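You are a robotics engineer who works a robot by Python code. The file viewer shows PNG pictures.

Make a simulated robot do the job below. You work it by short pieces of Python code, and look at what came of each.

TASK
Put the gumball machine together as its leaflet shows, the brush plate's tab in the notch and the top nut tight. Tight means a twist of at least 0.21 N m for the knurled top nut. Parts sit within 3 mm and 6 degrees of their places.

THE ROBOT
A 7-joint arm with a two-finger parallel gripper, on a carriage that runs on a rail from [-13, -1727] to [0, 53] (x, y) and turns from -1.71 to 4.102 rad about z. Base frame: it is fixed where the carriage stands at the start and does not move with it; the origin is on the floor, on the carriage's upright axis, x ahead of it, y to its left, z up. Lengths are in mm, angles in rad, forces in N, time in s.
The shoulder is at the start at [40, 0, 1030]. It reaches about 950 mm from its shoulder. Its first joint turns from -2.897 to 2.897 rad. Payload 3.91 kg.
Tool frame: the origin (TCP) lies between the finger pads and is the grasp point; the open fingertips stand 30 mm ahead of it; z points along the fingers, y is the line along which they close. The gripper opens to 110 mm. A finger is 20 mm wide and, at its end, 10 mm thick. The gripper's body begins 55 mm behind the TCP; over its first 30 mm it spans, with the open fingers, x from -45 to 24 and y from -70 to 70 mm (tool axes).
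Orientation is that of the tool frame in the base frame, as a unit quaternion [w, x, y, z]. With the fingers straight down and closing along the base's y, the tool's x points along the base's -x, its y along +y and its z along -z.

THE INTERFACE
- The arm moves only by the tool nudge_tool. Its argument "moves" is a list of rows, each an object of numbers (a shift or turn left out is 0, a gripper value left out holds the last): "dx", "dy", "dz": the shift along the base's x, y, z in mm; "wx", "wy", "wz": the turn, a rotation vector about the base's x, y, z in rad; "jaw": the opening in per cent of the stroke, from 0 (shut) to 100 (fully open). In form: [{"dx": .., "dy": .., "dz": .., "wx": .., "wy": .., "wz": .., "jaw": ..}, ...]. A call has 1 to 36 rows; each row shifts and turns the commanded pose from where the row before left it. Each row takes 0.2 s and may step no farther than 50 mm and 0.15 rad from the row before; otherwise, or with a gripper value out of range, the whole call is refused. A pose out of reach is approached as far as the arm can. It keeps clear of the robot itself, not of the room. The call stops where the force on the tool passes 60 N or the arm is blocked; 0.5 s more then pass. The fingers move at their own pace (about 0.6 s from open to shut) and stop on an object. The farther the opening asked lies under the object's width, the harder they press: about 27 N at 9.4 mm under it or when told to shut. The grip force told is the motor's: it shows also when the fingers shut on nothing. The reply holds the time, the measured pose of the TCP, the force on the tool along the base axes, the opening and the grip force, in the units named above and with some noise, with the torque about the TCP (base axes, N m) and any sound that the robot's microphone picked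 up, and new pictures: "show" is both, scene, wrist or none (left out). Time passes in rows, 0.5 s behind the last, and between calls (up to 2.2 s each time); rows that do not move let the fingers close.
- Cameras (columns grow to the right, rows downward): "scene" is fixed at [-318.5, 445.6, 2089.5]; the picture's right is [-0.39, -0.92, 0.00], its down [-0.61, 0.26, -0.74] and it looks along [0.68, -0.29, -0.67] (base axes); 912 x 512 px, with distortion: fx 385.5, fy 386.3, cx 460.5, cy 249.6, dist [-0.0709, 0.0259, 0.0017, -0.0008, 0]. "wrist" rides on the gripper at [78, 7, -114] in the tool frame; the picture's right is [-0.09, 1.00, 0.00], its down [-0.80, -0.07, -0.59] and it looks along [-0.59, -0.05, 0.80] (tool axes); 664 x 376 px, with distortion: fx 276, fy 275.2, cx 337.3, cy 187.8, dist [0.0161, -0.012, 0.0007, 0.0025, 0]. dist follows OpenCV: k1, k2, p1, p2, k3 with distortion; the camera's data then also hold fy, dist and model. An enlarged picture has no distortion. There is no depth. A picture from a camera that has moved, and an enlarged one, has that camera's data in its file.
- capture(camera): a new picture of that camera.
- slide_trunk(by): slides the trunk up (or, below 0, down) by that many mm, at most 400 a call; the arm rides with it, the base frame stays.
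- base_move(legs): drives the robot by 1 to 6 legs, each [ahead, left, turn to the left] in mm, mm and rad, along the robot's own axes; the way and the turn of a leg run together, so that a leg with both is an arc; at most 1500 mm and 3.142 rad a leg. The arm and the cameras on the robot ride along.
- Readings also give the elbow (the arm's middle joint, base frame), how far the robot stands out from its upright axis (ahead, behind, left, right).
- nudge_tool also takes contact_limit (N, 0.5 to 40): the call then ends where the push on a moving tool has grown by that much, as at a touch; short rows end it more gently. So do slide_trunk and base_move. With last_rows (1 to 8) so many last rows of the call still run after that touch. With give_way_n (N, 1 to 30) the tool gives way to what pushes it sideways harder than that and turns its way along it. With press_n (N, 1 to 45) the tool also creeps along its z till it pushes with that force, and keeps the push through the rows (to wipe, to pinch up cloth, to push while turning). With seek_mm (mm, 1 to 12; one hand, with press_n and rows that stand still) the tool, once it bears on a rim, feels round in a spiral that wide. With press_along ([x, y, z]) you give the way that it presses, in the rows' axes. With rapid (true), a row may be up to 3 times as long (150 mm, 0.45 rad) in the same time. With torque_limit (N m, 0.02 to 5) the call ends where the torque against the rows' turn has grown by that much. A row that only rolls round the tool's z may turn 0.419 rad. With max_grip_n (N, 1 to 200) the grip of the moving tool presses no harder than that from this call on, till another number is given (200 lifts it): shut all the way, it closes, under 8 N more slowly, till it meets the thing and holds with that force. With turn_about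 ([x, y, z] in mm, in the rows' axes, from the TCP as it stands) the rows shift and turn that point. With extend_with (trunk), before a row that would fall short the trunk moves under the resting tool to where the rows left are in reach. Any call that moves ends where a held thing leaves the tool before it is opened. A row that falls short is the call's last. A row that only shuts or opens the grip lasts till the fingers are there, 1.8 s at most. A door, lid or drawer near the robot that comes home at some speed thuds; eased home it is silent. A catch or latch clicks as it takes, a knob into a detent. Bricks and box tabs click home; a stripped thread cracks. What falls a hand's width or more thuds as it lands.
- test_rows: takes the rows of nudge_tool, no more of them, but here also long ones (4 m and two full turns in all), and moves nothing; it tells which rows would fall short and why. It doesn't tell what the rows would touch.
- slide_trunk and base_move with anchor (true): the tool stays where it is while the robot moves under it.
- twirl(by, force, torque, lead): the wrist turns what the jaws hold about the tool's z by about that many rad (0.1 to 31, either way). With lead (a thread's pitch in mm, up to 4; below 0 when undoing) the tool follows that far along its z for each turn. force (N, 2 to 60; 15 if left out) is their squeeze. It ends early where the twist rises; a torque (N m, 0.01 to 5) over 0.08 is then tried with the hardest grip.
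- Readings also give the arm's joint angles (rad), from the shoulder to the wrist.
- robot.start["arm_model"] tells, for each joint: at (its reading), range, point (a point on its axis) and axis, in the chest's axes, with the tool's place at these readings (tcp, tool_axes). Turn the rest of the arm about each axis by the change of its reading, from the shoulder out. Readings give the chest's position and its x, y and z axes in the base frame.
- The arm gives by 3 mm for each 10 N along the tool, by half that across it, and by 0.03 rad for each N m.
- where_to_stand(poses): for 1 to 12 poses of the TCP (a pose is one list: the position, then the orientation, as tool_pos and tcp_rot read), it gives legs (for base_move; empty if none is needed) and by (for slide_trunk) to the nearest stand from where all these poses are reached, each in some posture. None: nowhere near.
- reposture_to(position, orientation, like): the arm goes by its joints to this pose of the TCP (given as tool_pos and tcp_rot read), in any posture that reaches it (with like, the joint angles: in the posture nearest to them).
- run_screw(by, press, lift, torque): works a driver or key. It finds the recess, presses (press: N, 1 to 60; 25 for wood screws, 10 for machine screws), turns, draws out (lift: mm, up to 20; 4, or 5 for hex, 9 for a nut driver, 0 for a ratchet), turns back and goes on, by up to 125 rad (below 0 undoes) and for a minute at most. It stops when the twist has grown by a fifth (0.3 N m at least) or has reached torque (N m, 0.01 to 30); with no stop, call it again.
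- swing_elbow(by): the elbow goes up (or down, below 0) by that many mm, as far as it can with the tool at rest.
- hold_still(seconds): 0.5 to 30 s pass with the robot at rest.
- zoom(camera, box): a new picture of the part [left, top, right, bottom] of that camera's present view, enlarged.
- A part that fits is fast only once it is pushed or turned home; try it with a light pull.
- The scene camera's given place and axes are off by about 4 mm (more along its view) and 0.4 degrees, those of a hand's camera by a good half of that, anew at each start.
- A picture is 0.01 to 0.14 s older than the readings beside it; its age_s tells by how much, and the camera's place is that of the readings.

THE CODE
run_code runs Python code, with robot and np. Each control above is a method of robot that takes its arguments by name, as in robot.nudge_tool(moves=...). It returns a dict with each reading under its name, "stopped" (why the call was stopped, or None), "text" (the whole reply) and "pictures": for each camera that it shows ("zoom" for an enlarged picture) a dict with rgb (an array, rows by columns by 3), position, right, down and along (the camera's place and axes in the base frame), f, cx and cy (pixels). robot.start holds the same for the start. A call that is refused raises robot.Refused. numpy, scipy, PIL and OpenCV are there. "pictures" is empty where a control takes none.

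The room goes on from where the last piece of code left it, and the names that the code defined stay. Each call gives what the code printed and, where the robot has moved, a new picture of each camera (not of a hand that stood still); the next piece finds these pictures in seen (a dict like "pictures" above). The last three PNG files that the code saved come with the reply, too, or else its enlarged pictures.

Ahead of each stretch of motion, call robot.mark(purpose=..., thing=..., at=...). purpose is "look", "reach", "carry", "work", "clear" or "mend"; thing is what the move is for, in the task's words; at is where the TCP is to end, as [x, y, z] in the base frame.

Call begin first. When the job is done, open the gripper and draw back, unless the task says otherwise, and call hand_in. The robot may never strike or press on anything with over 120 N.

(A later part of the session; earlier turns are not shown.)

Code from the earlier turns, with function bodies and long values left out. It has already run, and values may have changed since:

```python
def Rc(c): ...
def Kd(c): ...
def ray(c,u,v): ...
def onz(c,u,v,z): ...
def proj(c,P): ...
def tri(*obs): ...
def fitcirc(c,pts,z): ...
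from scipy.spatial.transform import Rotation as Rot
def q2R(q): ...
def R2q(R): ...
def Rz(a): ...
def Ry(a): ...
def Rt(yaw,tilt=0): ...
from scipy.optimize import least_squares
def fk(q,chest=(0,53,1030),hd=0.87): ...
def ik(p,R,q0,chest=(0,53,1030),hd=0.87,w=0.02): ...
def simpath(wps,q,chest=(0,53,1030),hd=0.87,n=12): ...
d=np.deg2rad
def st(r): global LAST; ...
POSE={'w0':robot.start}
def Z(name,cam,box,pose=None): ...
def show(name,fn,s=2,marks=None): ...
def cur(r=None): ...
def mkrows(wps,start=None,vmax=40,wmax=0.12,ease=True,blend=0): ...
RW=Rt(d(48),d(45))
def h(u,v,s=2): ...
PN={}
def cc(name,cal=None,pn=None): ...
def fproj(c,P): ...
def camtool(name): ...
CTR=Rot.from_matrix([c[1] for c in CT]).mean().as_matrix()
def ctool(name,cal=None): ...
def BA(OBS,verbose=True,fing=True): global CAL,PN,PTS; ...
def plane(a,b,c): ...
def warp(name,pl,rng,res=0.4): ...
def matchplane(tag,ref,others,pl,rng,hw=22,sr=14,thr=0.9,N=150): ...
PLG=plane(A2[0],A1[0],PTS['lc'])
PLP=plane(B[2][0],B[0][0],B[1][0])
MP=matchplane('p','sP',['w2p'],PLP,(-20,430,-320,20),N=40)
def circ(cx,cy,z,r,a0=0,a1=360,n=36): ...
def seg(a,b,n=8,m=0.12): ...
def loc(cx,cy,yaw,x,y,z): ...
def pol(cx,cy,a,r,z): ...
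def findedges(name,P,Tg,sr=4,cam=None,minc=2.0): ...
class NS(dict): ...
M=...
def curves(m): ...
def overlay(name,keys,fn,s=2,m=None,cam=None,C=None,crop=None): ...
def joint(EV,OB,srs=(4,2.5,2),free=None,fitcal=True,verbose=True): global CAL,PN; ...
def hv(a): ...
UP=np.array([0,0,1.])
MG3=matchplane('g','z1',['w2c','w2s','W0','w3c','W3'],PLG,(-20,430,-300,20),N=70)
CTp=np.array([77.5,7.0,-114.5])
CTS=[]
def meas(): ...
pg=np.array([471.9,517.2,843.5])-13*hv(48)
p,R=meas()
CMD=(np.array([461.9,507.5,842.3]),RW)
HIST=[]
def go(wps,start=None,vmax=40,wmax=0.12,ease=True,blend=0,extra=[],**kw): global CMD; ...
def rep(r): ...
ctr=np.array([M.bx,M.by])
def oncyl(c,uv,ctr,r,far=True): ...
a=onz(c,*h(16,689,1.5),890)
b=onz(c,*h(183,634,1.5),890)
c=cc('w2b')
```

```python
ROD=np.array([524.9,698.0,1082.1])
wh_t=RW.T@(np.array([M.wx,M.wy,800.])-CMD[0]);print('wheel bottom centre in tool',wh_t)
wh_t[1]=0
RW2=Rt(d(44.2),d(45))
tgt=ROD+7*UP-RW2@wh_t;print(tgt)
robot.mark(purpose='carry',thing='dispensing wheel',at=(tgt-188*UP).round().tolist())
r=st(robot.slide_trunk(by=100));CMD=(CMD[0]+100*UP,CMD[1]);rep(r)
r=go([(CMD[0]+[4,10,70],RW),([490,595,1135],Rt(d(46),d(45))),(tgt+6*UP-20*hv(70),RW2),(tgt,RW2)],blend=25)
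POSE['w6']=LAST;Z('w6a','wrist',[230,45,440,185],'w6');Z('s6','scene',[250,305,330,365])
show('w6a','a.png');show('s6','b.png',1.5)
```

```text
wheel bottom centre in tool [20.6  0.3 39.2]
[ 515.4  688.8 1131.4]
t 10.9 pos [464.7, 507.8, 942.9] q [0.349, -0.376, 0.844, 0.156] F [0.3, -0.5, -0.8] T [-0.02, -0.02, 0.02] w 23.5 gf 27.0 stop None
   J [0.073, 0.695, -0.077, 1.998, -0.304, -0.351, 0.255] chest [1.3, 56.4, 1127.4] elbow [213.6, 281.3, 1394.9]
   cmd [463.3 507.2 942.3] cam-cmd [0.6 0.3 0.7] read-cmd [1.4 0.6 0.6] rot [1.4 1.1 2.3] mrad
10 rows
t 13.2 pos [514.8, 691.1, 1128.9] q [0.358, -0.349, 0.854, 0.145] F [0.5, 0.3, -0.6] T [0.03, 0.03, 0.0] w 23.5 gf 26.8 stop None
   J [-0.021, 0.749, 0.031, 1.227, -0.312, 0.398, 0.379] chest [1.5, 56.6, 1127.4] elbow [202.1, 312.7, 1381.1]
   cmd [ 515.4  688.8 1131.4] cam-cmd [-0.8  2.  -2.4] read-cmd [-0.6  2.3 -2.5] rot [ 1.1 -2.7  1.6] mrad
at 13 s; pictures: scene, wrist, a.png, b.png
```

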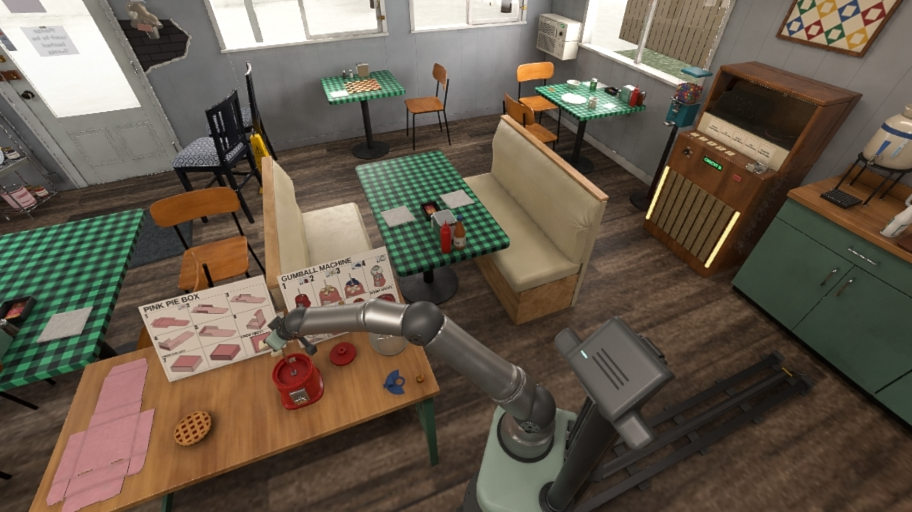

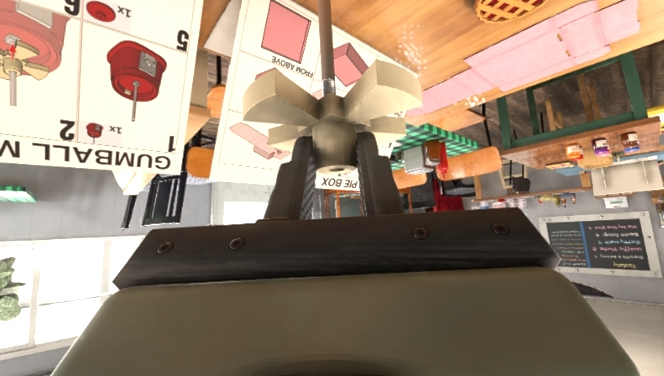

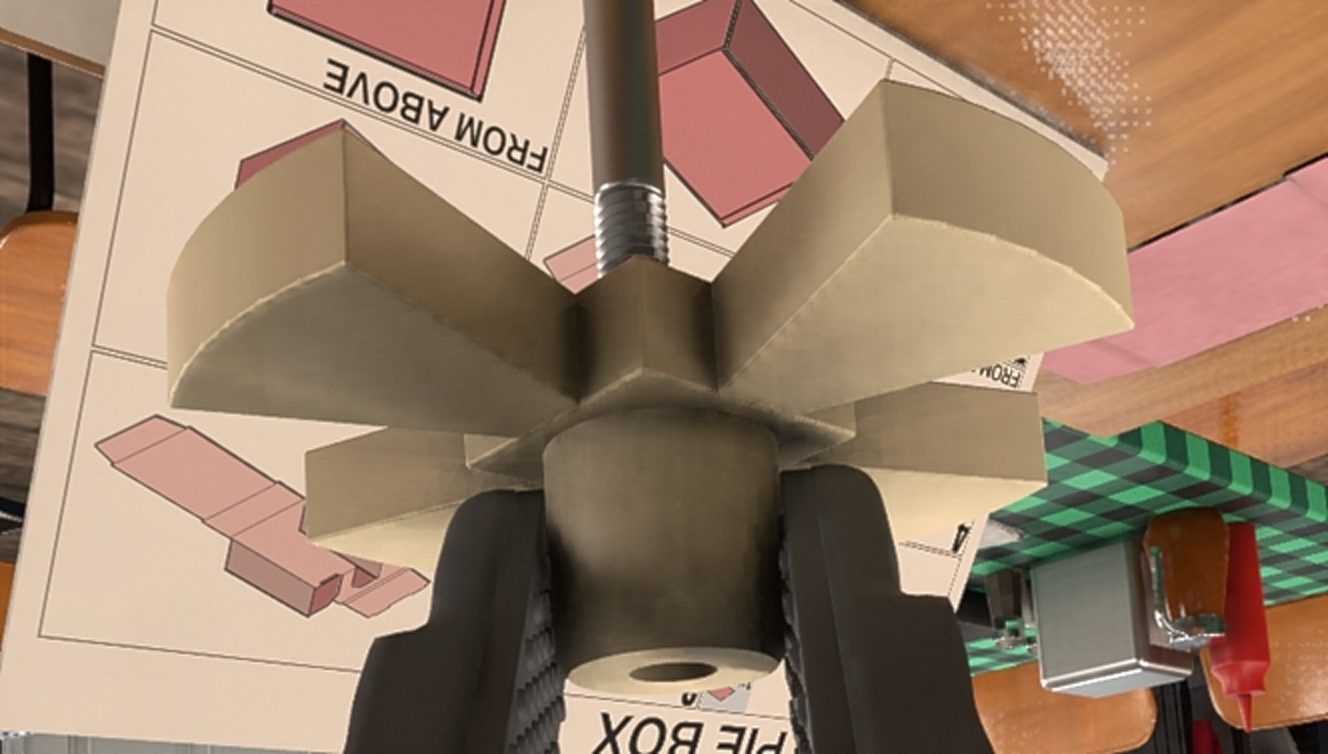

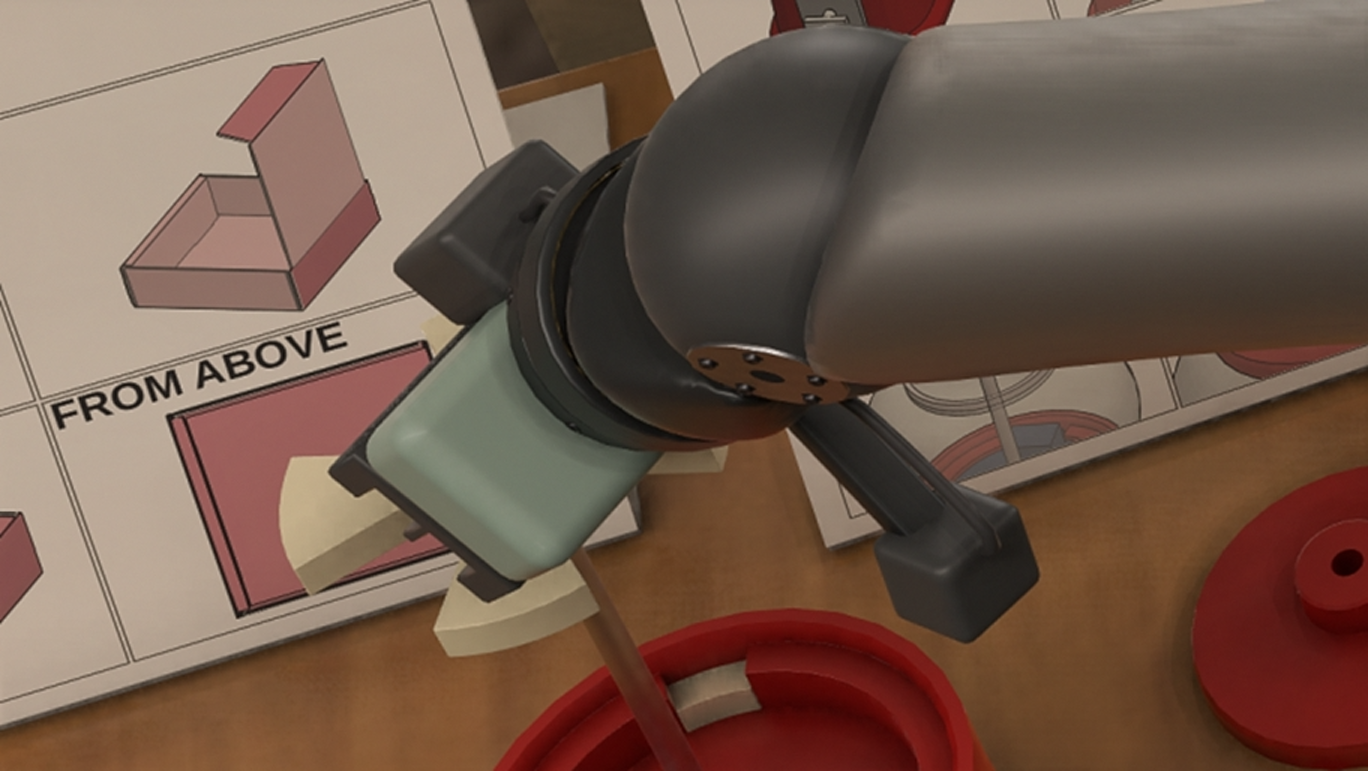

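```python
def refit_plane(Mm,pl):
    P=np.array([tri(*[(cc(o[0]),*o[1]) for o in v])[0] for v in Mm.values()]);c=P.mean(0);n=np.linalg.svd(P-c)[2][2]
    e=(P-c)@n;k=np.abs(e)<2.5*e.std();c=P[k].mean(0);n=np.linalg.svd(P[k]-c)[2][2];print('plane rms',((P[k]-c)@n).std(),n*100)
    o,ex,ey=pl;o=o-n*((o-c)@n);ex=ex-n*(ex@n);ex/=np.linalg.norm(ex);e2=np.cross(n,ex);return o,ex,e2*np.sign(e2@ey)
PLP=refit_plane(MP,PLP);PLG=refit_plane(MG3,PLG)
def onplane(c,uv,pl):
    o,w=ray(c,*uv);n=np.cross(pl[1],pl[2]);return o+w*((pl[0]-o)@n)/(w@n)
def landmarks(names):
    L=[]
    for ref,pl,rng in (('sP',PLP,(-20,430,-320,20)),('z1',PLG,(-20,430,-300,20))):
        for v in matchplane('x',ref,names,pl,rng,N=90,thr=0.92).values():
            P=onplane(cc(ref),v[0][1],pl);L+=[(o[0],P,o[1]) for o in v[1:]]
    return L
def rodcurves(c,z0=960,z1=1066,r=3.9,n=14,ctr=None):
    ctr=ROD if ctr is None else ctr
    v=ctr[:2]-c['position'][:2];v/=np.linalg.norm(v);s=np.array([-v[1],v[0]])
    a=[seg(np.r_[ctr[:2]+k*r*s,z0],np.r_[ctr[:2]+k*r*s,z1],n,0) for k in(-1,1)];return np.vstack([x[0] for x in a]),np.vstack([x[1] for x in a])
def localfit(pose,p0,R0_,pts=[],edges={},lms=[],rods={},srs=(4,2),prior=(3,30),static={}):
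    """body pose (p,R); pts: (pic,P_body,uv,sigma); edges: pic->(P,T) body; rods: pic->(z0,z1); static: pic->(P,T) world"""
    x=np.zeros(12);x[:6]=PN.get(pose,np.zeros(6))
    def un(x):
        pn=dict(PN);pn[pose]=x[:6];return pn,p0+x[6:9],Rot.from_rotvec(x[9:]/1000).as_matrix()@R0_
    for sr in (None,)+tuple(srs):
        pn,p,R=un(x);E={};S=[]
        if sr:
            for n,(P,Tg) in edges.items(): E[n]=(P,)+findedges(n,P@R.T+p,Tg@R.T,sr,cc(n,None,pn))
            for n,(z0,z1) in rods.items():
                P,Tg=rodcurves(cc(n,None,pn),z0,z1);S.append((n,P)+findedges(n,P,Tg,max(sr,3),cc(n,None,pn)))
            for n,(P,Tg) in static.items(): S.append((n,P)+findedges(n,P,Tg,sr,cc(n,None,pn)))
        def f(x,parts=False):
            pn,p,R=un(x);r=[x[:3]/0.8,x[3:6]/1.5,x[6:9]/prior[0],x[9:]/prior[1]];cs={}
            def C(n):
                if n not in cs: cs[n]=cc(n,None,pn)
                return cs[n]
            r.append(np.array([(fproj(C(n),R@np.array(P,float)+p)[0]-uv)/s for n,P,uv,s in pts]).ravel())
            r.append(np.array([(fproj(C(n),P)[0]-uv)/0.8 for n,P,uv in lms]).ravel())
            for n,(P,uv,nn,ok) in E.items(): r.append(((fproj(C(n),P@R.T+p)-uv)*nn).sum(1)[ok]/0.7)
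            for n,P,uv,nn,ok in S: r.append(((fproj(C(n),P)-uv)*nn).sum(1)[ok]/0.7)
            return r if parts else np.concatenate(r)
        s=least_squares(f,x,loss='cauchy' if sr else 'soft_l1',f_scale=1.5);x=s.x
    pn,p,R=un(x);PN[pose]=x[:6];sd=np.sqrt(np.diag(np.linalg.inv(s.jac.T@s.jac)))
    print('PN',x[:6],'body',np.round(p,2).tolist(),'sd',np.round(sd[6:9],2).tolist(),'rotvec deg',np.round(np.rad2deg(Rot.from_matrix(R).as_rotvec()),2).tolist(),'med res',[round(float(np.median(np.abs(q))),2) for q in f(x,True)[4:] if len(q)])
    return p,R
def cat(cs): return np.vstack([c[0] for c in cs]),np.vstack([c[1] for c in cs])
def ov(name,fn,PT,p=np.zeros(3),R=np.eye(3),s=2,extra=None):
    P=PT[0]@R.T+p
    if extra is not None: P=np.vstack([P,extra])
    show(name,fn,s,fproj(cc(name),P))
def wv(a,z): return pol(0,0,a,49.95,z)
def wheel_edges(ks,bottom=(),hub=True):
    cs=[]
    for k in ks:
        a=90*k;cs.append(circ(0,0,12,49.9,a-18,a+18,8))
        for s in(-1,1): cs.append(seg(pol(0,0,a+20*s,30,12),wv(a+20*s,12),6))
    for k in bottom: cs.append(circ(0,0,0,49.9,90*k-18,90*k+18,8))
    if hub: cs+=[circ(0,0,36.3,4.6,n=16)]
    return cat(cs)
Z('w6b','wrist',[190,0,430,135],'w6');Z('w6c','wrist',[0,0,220,180],'w6')
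L6=landmarks(['w6b','w6c','w6a'])
pts=[('w6a',wv(-70,12),h(171,405),1),('w6a',wv(-110,12),h(346,261),1),('w6a',wv(-110,0),h(342,123),1),('w6a',wv(200,12),h(892,214),1),('w6a',wv(200,0),h(883,81),1),('w6a',wv(160,12),h(1134,326),1),
 ('w6a',wv(110,12),h(1046,483),1),('w6a',wv(110,0),h(1037,393),1),('w6a',wv(-20,12),h(305,539),1),('w6a',wv(-20,0),h(305,453),1),('w6a',[0,0,36.3],h(673,671),1),
 ('s6',wv(70,12),h(290,457,1.5),.7),('s6',wv(110,12),h(294,569,1.5),.7),('s6',wv(110,0),h(309,595,1.5),.7),('s6',wv(160,12),h(433,630,1.5),.7),('s6',wv(160,0),h(448,657,1.5),.7)]
pw,Rw=localfit('w6',ROD+5*UP,Rz(d(-.6)),pts,{'w6a':wheel_edges([2,3],[2]),'s6':wheel_edges([1],[2],False)},L6,{'w6b':(1020,1066)})
print('wheel bottom - rod top',pw-ROD)
ov('w6a','a.png',wheel_edges(range(4),range(4)),pw,Rw,extra=rodcurves(cc('w6a'),1020,1069)[0]);ov('s6','b.png',wheel_edges(range(4),range(4)),pw,Rw,1.5,extra=rodcurves(cc('s6'),910,1069)[0])
```

```text
plane rms 0.060094101255010725 [ 86.6  -0.7 -50. ]
plane rms 0.13626304654729884 [ 86.6   2.2 -50. ]
w6b 10
w6c 10
w6a 13
w6b 0
w6c 30
w6a 0
PN [ 0.7 -0.1  0.6  0.1  0.5  1.9] body [524.66, 699.68, 1086.3] sd [0.13, 0.11, 0.17] rotvec deg [-0.05, -0.21, -0.53] med res [0.84, 0.15, 0.77, 0.9, 0.32]
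wheel bottom - rod top [-0.2  1.7  4.2]
at 13 s; pictures: a.png, b.png
```

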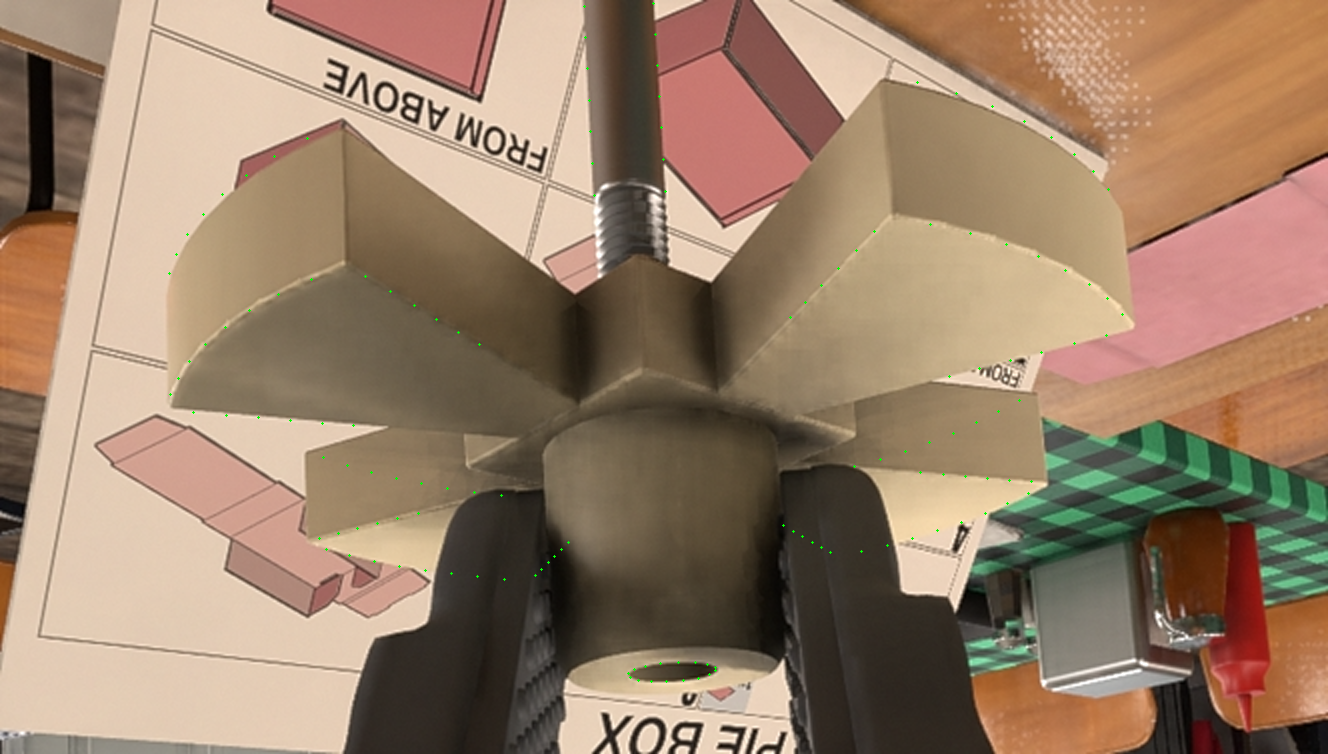

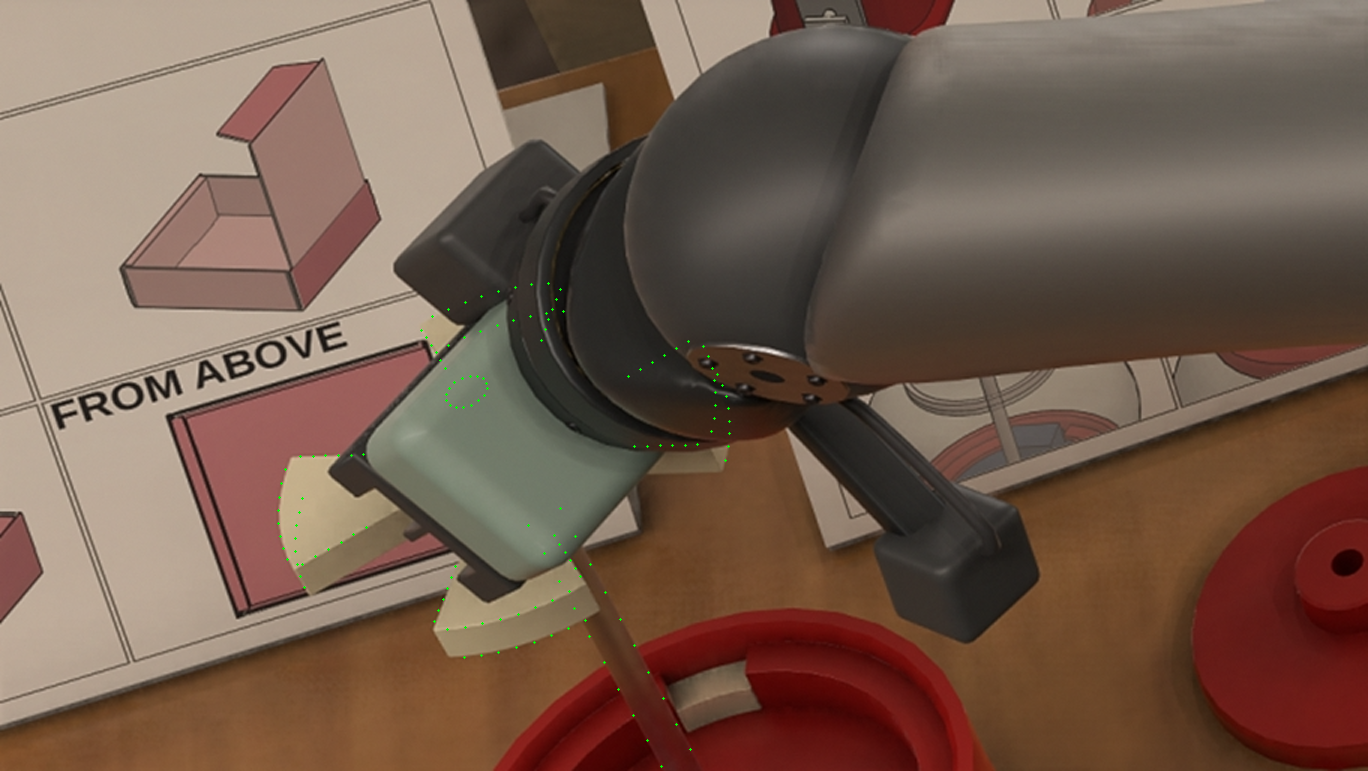

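```python
def fitrod(views,ctr=None,tilt=True):
    ctr=ROD.copy() if ctr is None else ctr;D=[]
    for n,(z0,z1) in views.items():
        c=cc(n);P,Tg=rodcurves(c,z0,z1,n=30,ctr=ctr);uv,nn,ok=findedges(n,P,Tg,4,c);D.append((n,c,P,uv,nn,ok))
    def f(x,parts=False):
        r=[]
        for n,c,P,uv,nn,ok in D:
            off=(P[:,:2]-ctr[:2])/3.9;Q=P.copy();Q[:,:2]+=x[:2]+off*x[4]+np.outer(P[:,2]-1082,x[2:4])/1000
            r.append(((fproj(c,Q)-uv)*nn).sum(1)[ok]/0.5)
        r.append(x[2:4]/(5 if tilt else 0.01))
        return r if parts else np.concatenate(r)
    s=least_squares(f,np.zeros(5),loss='cauchy');print('rod top',np.round(ctr[:2]+s.x[:2],2).tolist(),'tilt mrad',s.x[2:4],'r',round(3.9+s.x[4],2),[round(float(np.median(np.abs(q))),2) for q in f(s.x,True)]);return ctr[:2]+s.x[:2]
V={'zb':(930,1066),'s6':(930,1020),'w2b':(1020,1066),'w2a':(915,950),'w6b':(1020,1066)}
fitrod(V);fitrod(V,tilt=False)
ov('zb','a.png',rodcurves(cc('zb'),910,1069),s=1.5,extra=circ(*ROD,3,n=12)[0])
```

```text
rod top [524.75, 697.79] tilt mrad [0.2 0. ] r 3.94 [0.88, 0.87, 0.54, 0.69, 0.29, 0.02]
rod top [524.73, 697.78] tilt mrad [ 0. -0.] r 3.94 [0.89, 0.87, 0.56, 0.67, 0.27, 0.01]
at 13 s; pictures: a.png
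```

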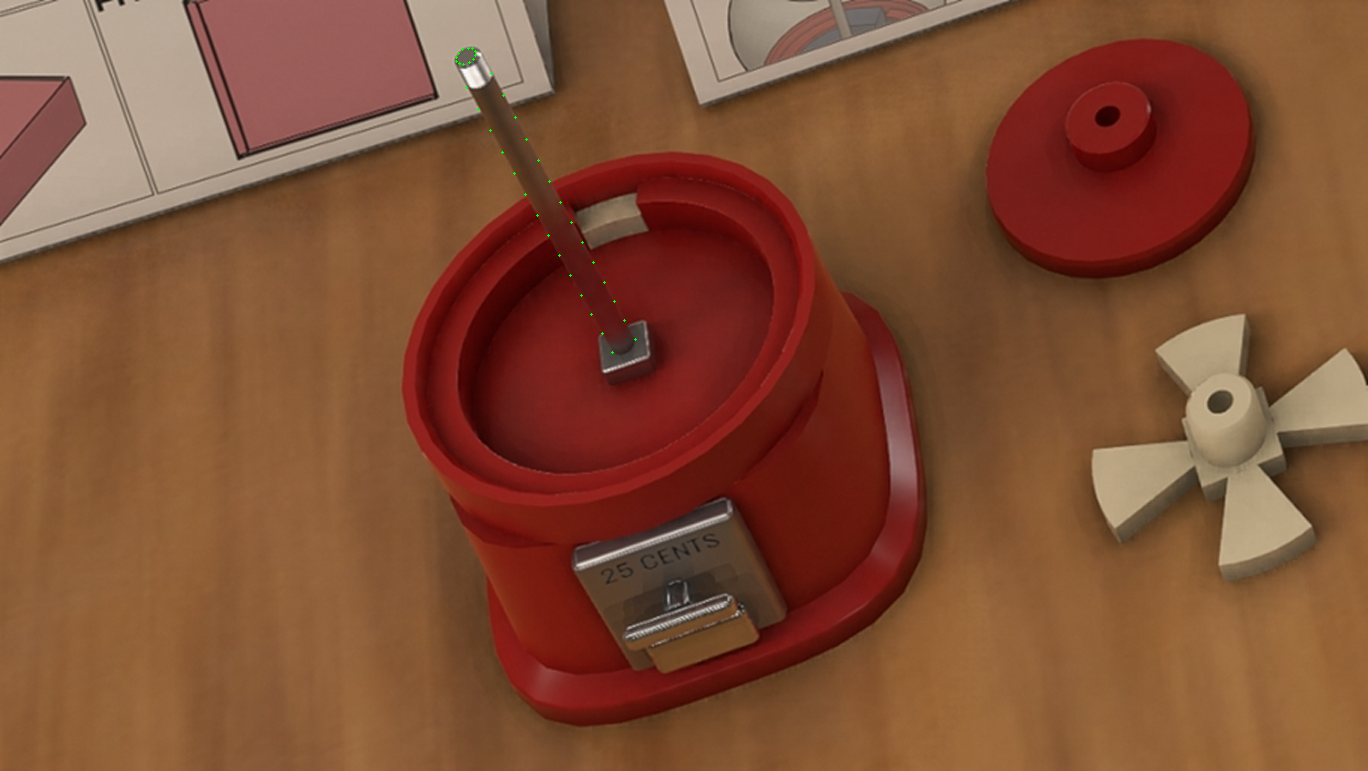

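```python
ROD=np.array([524.75,697.8,1082.1])
dxy=np.r_[ROD[:2]-pw[:2],0]
r=go([(CMD[0]+dxy-3*UP,RW2),(CMD[0]+dxy-32*UP,RW2)],vmax=4.5,ease=False,contact_limit=5)
POSE['w7']=LAST;Z('w7a','wrist',[230,45,440,185],'w7');show('w7a','a.png')
```

```text
8 rows
t 15.6 pos [515.3, 688.8, 1098.2] q [0.356, -0.347, 0.856, 0.143] F [-0.8, 2.6, -1.8] T [0.05, 0.04, 0.07] w 23.5 gf 26.5 stop None
   J [-0.037, 0.775, 0.002, 1.264, -0.319, 0.337, 0.403] chest [1.4, 56.8, 1127.4] elbow [205.2, 321.3, 1371.7]
   cmd [ 515.5  686.9 1099.4] cam-cmd [ 0.7  1.7 -2.3] read-cmd [-0.2  1.9 -1.2] rot [-1.  -1.8 -1.7] mrad
at 16 s; pictures: scene, wrist, a.png
```

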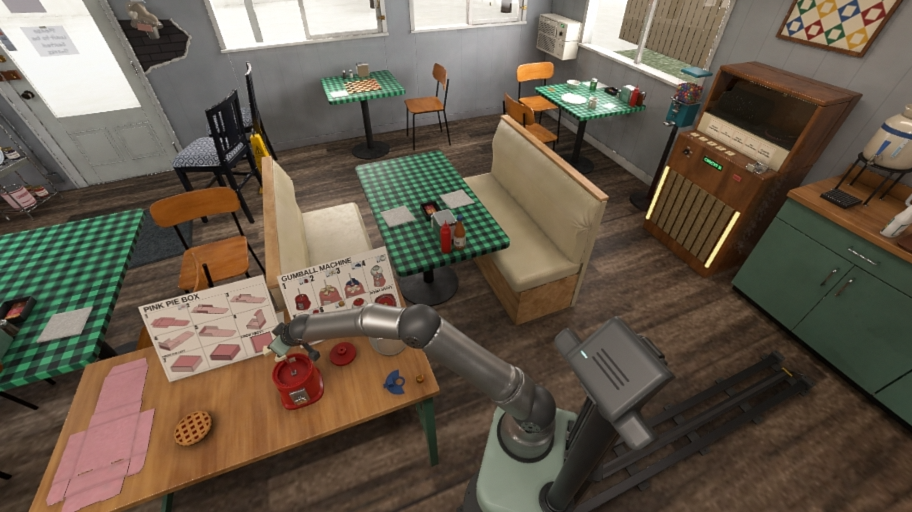

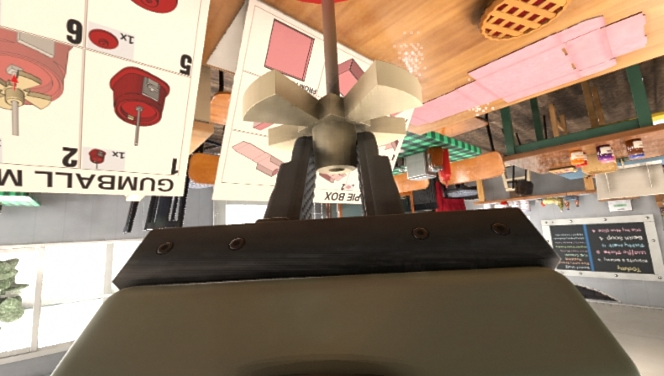

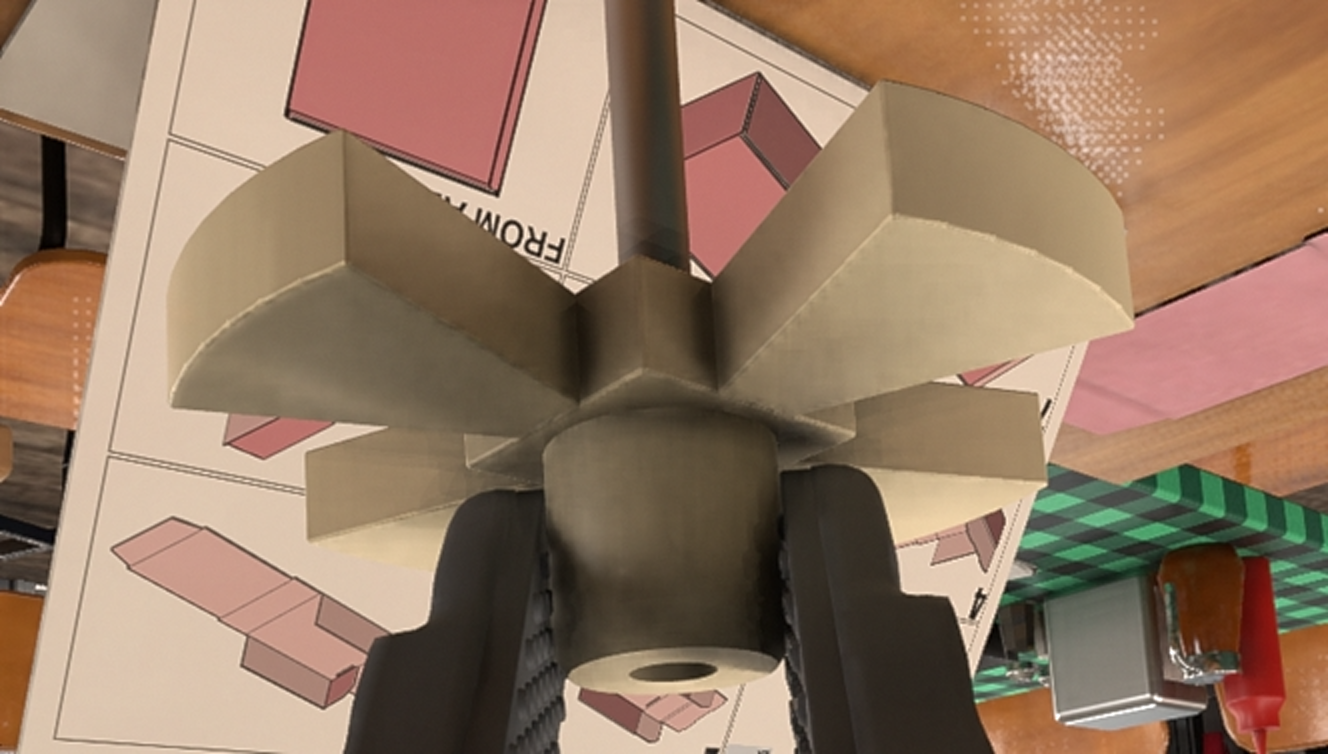

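```python
p1=CMD[0]+[-0.1,0.6,-12]
r=go([(p1,RW2),(p1-126*UP,RW2)],vmax=5,ease=False,contact_limit=8)
POSE['w8']=LAST;Z('w8a','wrist',[200,30,470,185],'w8');show('w8a','a.png');Z('s8','scene',[258,335,338,395]);show('s8','b.png',1.5)
```

```text
28 rows
t 21.6 pos [514.1, 689.2, 963.5] q [0.356, -0.347, 0.856, 0.144] F [-0.1, 2.8, -0.4] T [0.04, 0.03, 0.01] w 23.5 gf 26.7 stop None
   J [-0.115, 0.967, -0.133, 1.318, -0.311, 0.087, 0.489] chest [1.3, 56.7, 1127.4] elbow [212.9, 364.9, 1312.1]
   cmd [515.4 687.5 961.4] cam-cmd [0.4 0.8 1.8] read-cmd [-1.3  1.7  2.1] rot [ 1.  -3.  -2.2] mrad
at 22 s; pictures: scene, wrist, a.png, b.png
```

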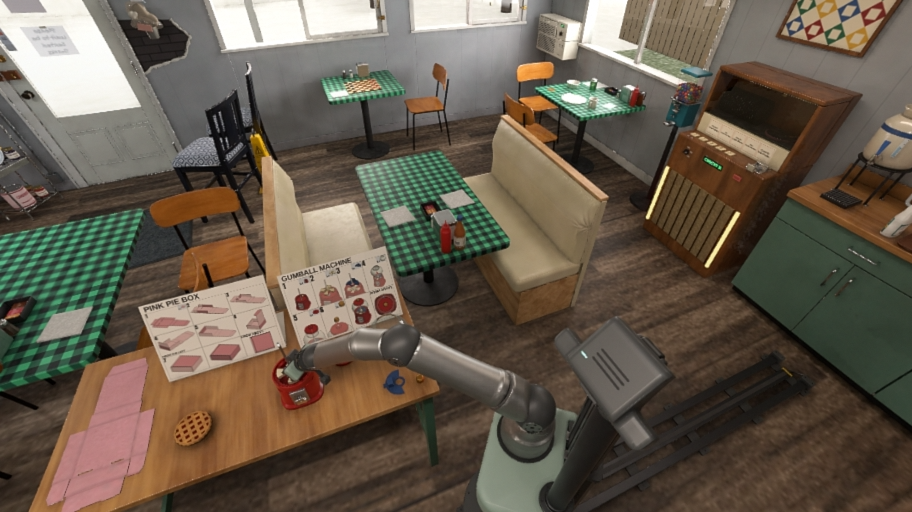

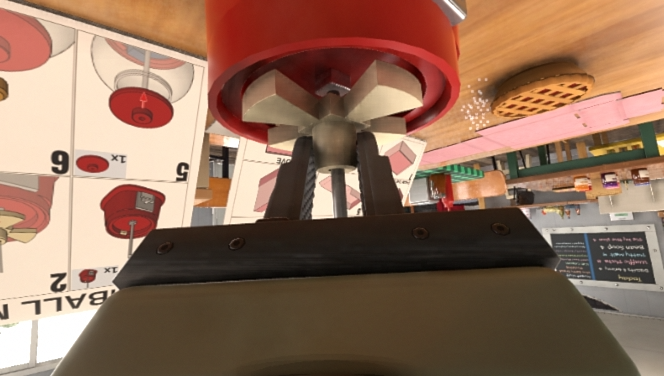

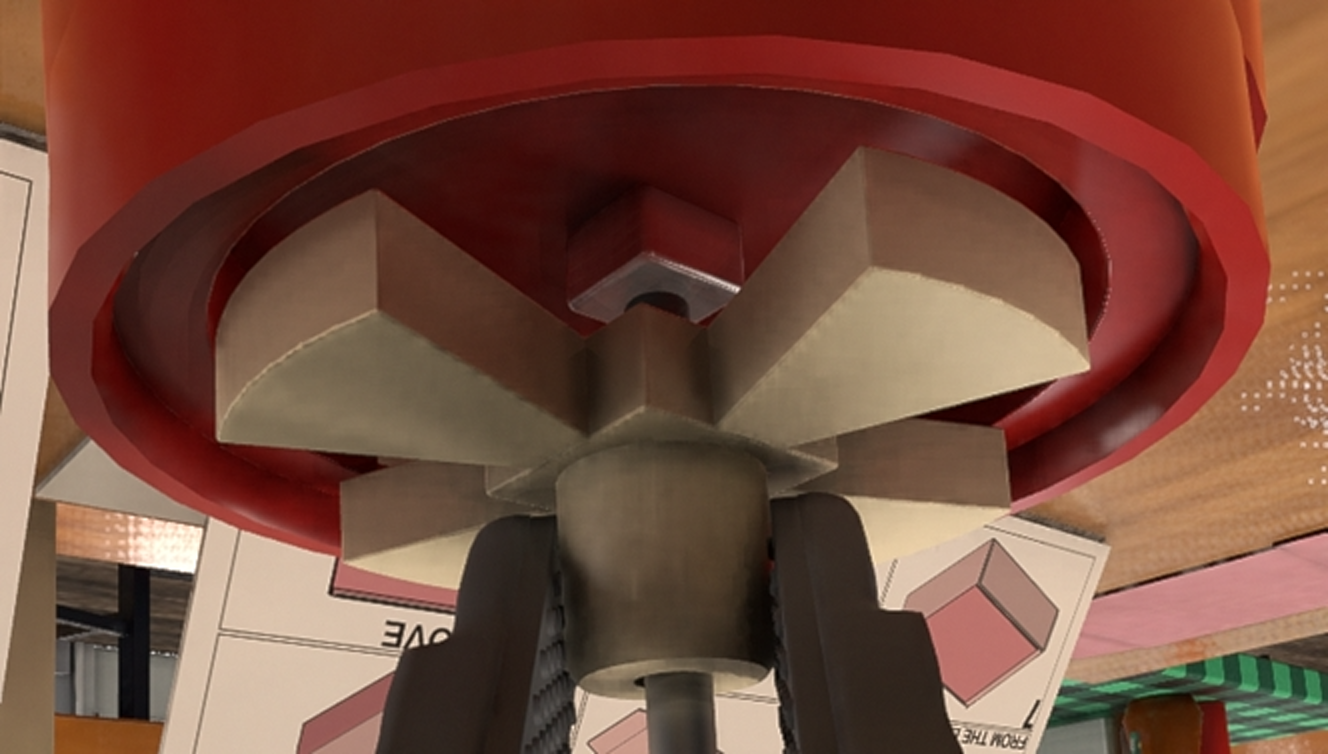

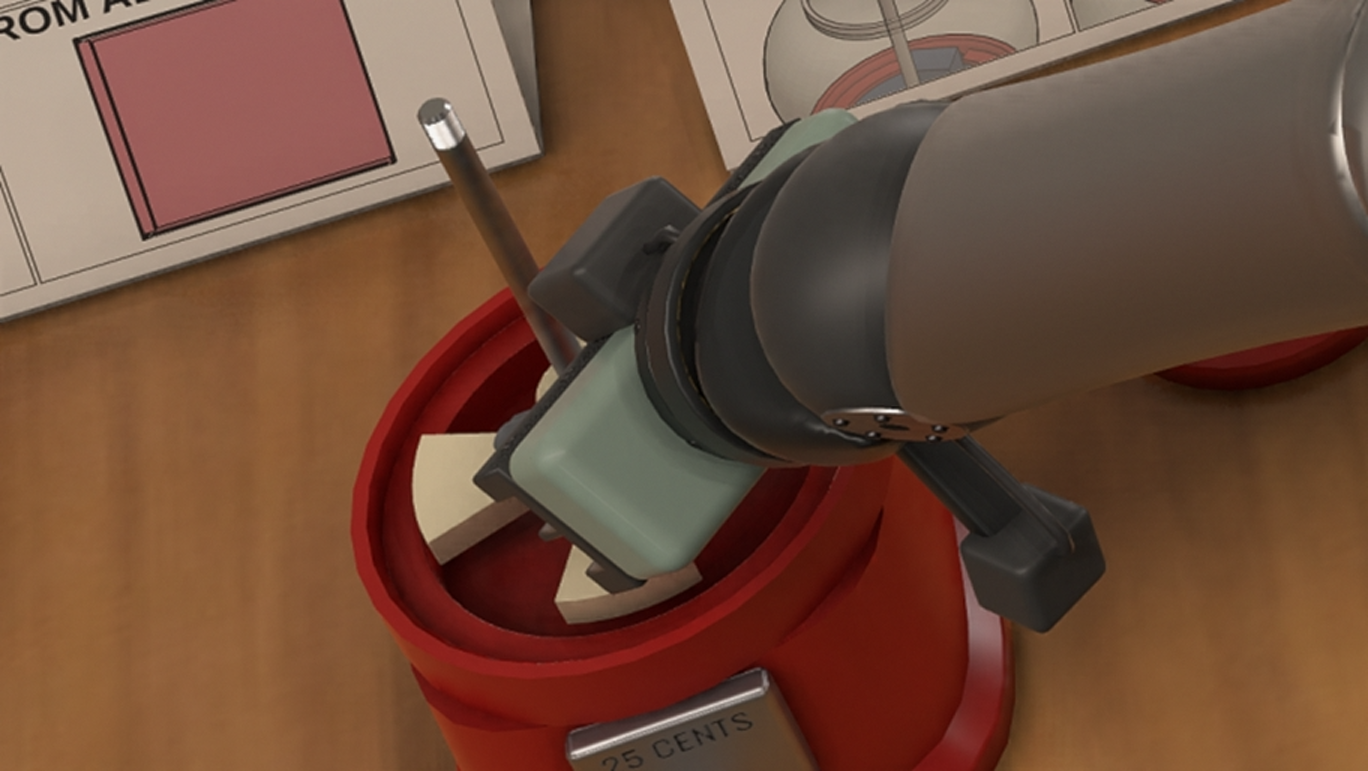

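```python
r=go([(CMD[0]+[0,0.5,-4],RW2),(CMD[0]+[0,0.5,-24],RW2)],vmax=2.5,ease=False,contact_limit=5)
POSE['w9']=LAST;Z('w9a','wrist',[200,70,470,225],'w9');show('w9a','a.png');Z('s9','scene',[258,335,338,395]);show('s9','b.png',1.5)
```

```text
10 rows
t 24.1 pos [516.6, 689.8, 943.2] q [0.355, -0.346, 0.856, 0.144] F [-0.3, 2.2, 0.6] T [0.06, 0.04, 0.01] w 23.5 gf 27.1 stop stopped in row 10: the force on the tool changed by as much as was asked; the commanded pose now lies on the row's line, as far along as the tool got
   J [-0.127, 1.004, -0.152, 1.311, -0.3, 0.061, 0.499] chest [1.3, 56.5, 1127.4] elbow [213.5, 373.5, 1299.8]
   cmd [515.4 688.  937.4] cam-cmd [0.4 0.7 5.2] read-cmd [1.2 1.8 5.8] rot [ 0.6 -0.7 -1.9] mrad
   TEXT ["stopped in row 10: the force on the tool changed by as much as was asked; the commanded pose now lies on the row's line, as far along as the tool got"]
at 24 s; pictures: scene, wrist, a.png, b.png
```

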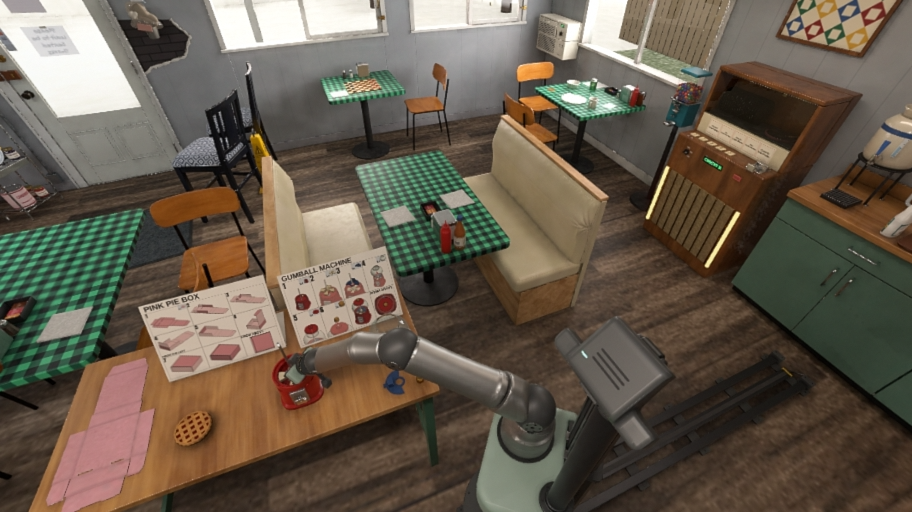

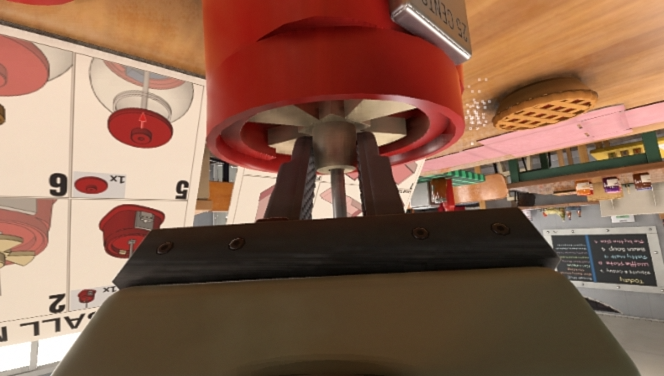

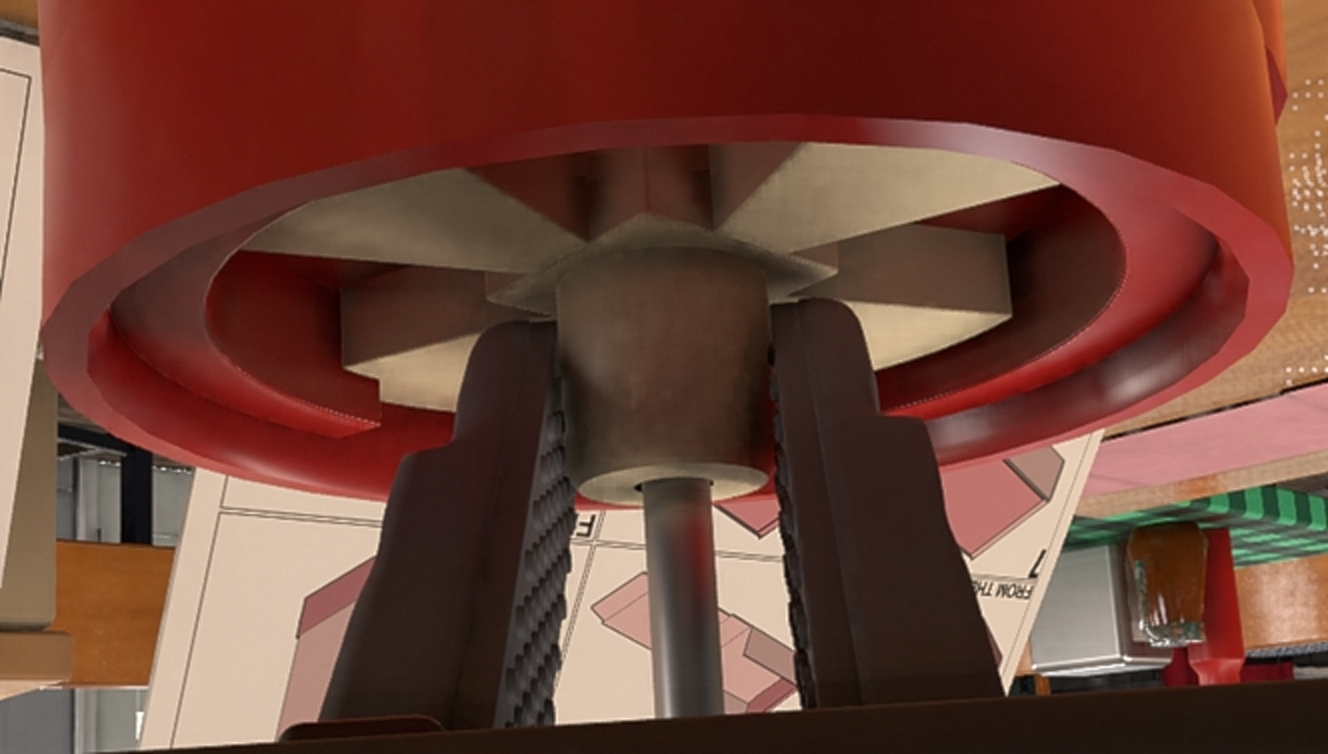

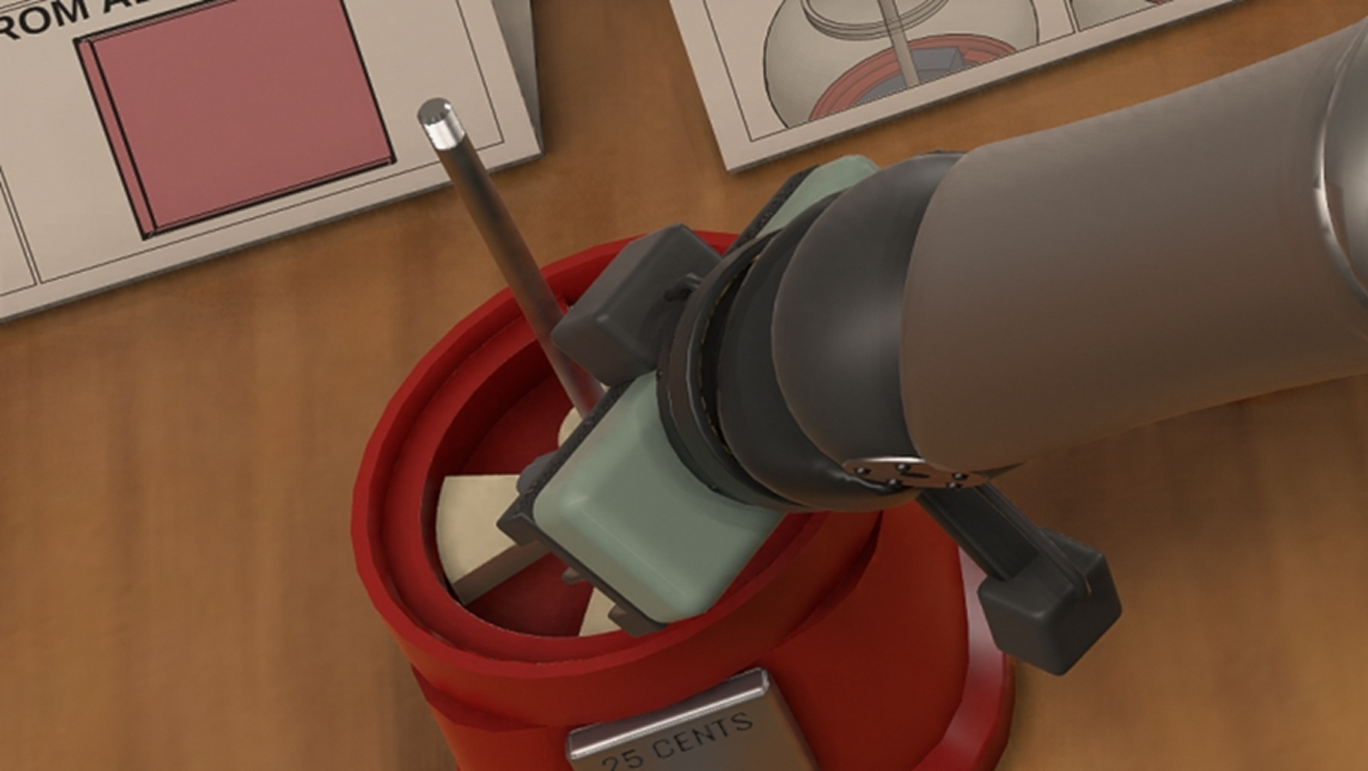

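```python
p,R=meas();c=cc('s9')
for uv in [(552,331),(683,225),(606,386),(590,322)]:
    o,w=ray(c,*h(*uv,1.5));ot=R.T@(o-p);wt=R.T@w;print(uv,[ (ot+wt*(x-ot[0])/wt[0]) for x in(-45,-25)])
for uv in [(1060,675),(1121,613),(980,592),(1085,537)]:
    o,w=ray(c,*h(*uv,1.5));ot=R.T@(o-p);wt=R.T@w;print('cam',uv,[ (ot+wt*(z-ot[2])/wt[2]) for z in(-110,-125,-140)])
CMD=(np.array([515.9,689.2,943.0]),RW2)
TP=d(57);RP=Rt(d(86),TP);RP2=Rt(d(-0.6),TP)
pp=np.array([M.px,M.py,830.9])+11*hv(86);pb=np.r_[ROD[:2],943.4]+11*hv(-.6)
path=[(CMD[0]-50*RW2[:,2],RW2),([440,520,950],Rt(d(65),d(52))),(pp+50*UP-20*hv(86),RP),(pp,RP),(pp+120*UP,RP),([470,560,1125],Rt(d(35),TP)),(pb+180*UP,RP2),(pb,RP2)]
print(robot.test_rows(moves=mkrows(path,CMD,vmax=60,wmax=.3,ease=False))['text'])
q=simpath([(str(i),*w) for i,w in enumerate(path)],np.array(LAST['joint angles']),chest=(1.3,56.5,1127.4),hd=0.877)
```

```text
(552, 331) [array([-45. ,  14.8, -66.3]), array([-25. , -20.7,  50.1])]
(683, 225) [array([ -45. ,  -10.3, -109.6]), array([-25. , -48.1,   2.9])]
(606, 386) [array([ -45. ,   48.4, -170.7]), array([-25. ,  15.9, -63.7])]
(590, 322) [array([-45. ,  17.7, -99.3]), array([-25. , -17.5,  14.1])]
cam (1060, 675) [array([ 103.2,   14.4, -110. ]), array([  98.8,   19.1, -125. ]), array([  94.3,   23.9, -140. ])]
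cam (1121, 613) [array([ 106.6,   -6.6, -110. ]), array([ 102.1,   -1.6, -125. ]), array([  97.6,    3.4, -140. ])]
cam (980, 592) [array([  73.2,   11.4, -110. ]), array([  69.1,   16.1, -125. ]), array([  65.1,   20.9, -140. ])]
cam (1085, 537) [array([  86.8,  -15.2, -110. ]), array([  82.5,  -10.1, -125. ]), array([  78.2,   -5. , -140. ])]
every row is in reach
0 [-0.17, 0.87, -0.18, 1.48, -0.3, 0.03, 0.51] err 0.0 elbow [ 190.4  355.2 1344.9]
1 [0.15, 0.7, -0.05, 2.04, -0.69, -0.58, 0.35] err 0.0 elbow [ 231.9  269.  1393.3]
2 [0.48, 0.87, -0.15, 2.16, -1.29, -1.07, 0.17] err 0.0 elbow [ 319.6  202.8 1343.6]
3 [0.46, 1.01, -0.12, 2.08, -1.2, -1.07, 0.1] err 0.0 elbow [ 341.4  220.3 1298.1]
4 [0.44, 0.68, -0.15, 2.2, -1.35, -1.01, 0.33] err 0.0 elbow [ 273.1  195.4 1398.5]
5 [-0.52, 0.51, -0.64, 1.9, 0.08, -0.14, 0.28] err 0.0 elbow [  86.   291.9 1444.3]
6 [-0.58, 1.27, -1.24, 0.83, 0.33, 0.85, 1.01] err 0.0 elbow [ 104.7  446.9 1229.4]
7 [-0.59, 1.53, -1.22, 0.87, 0.37, 0.68, 1.2] err 0.0 elbow [ 101.5  461.7 1130.3]
at 24 s; pictures: scene, wrist
```

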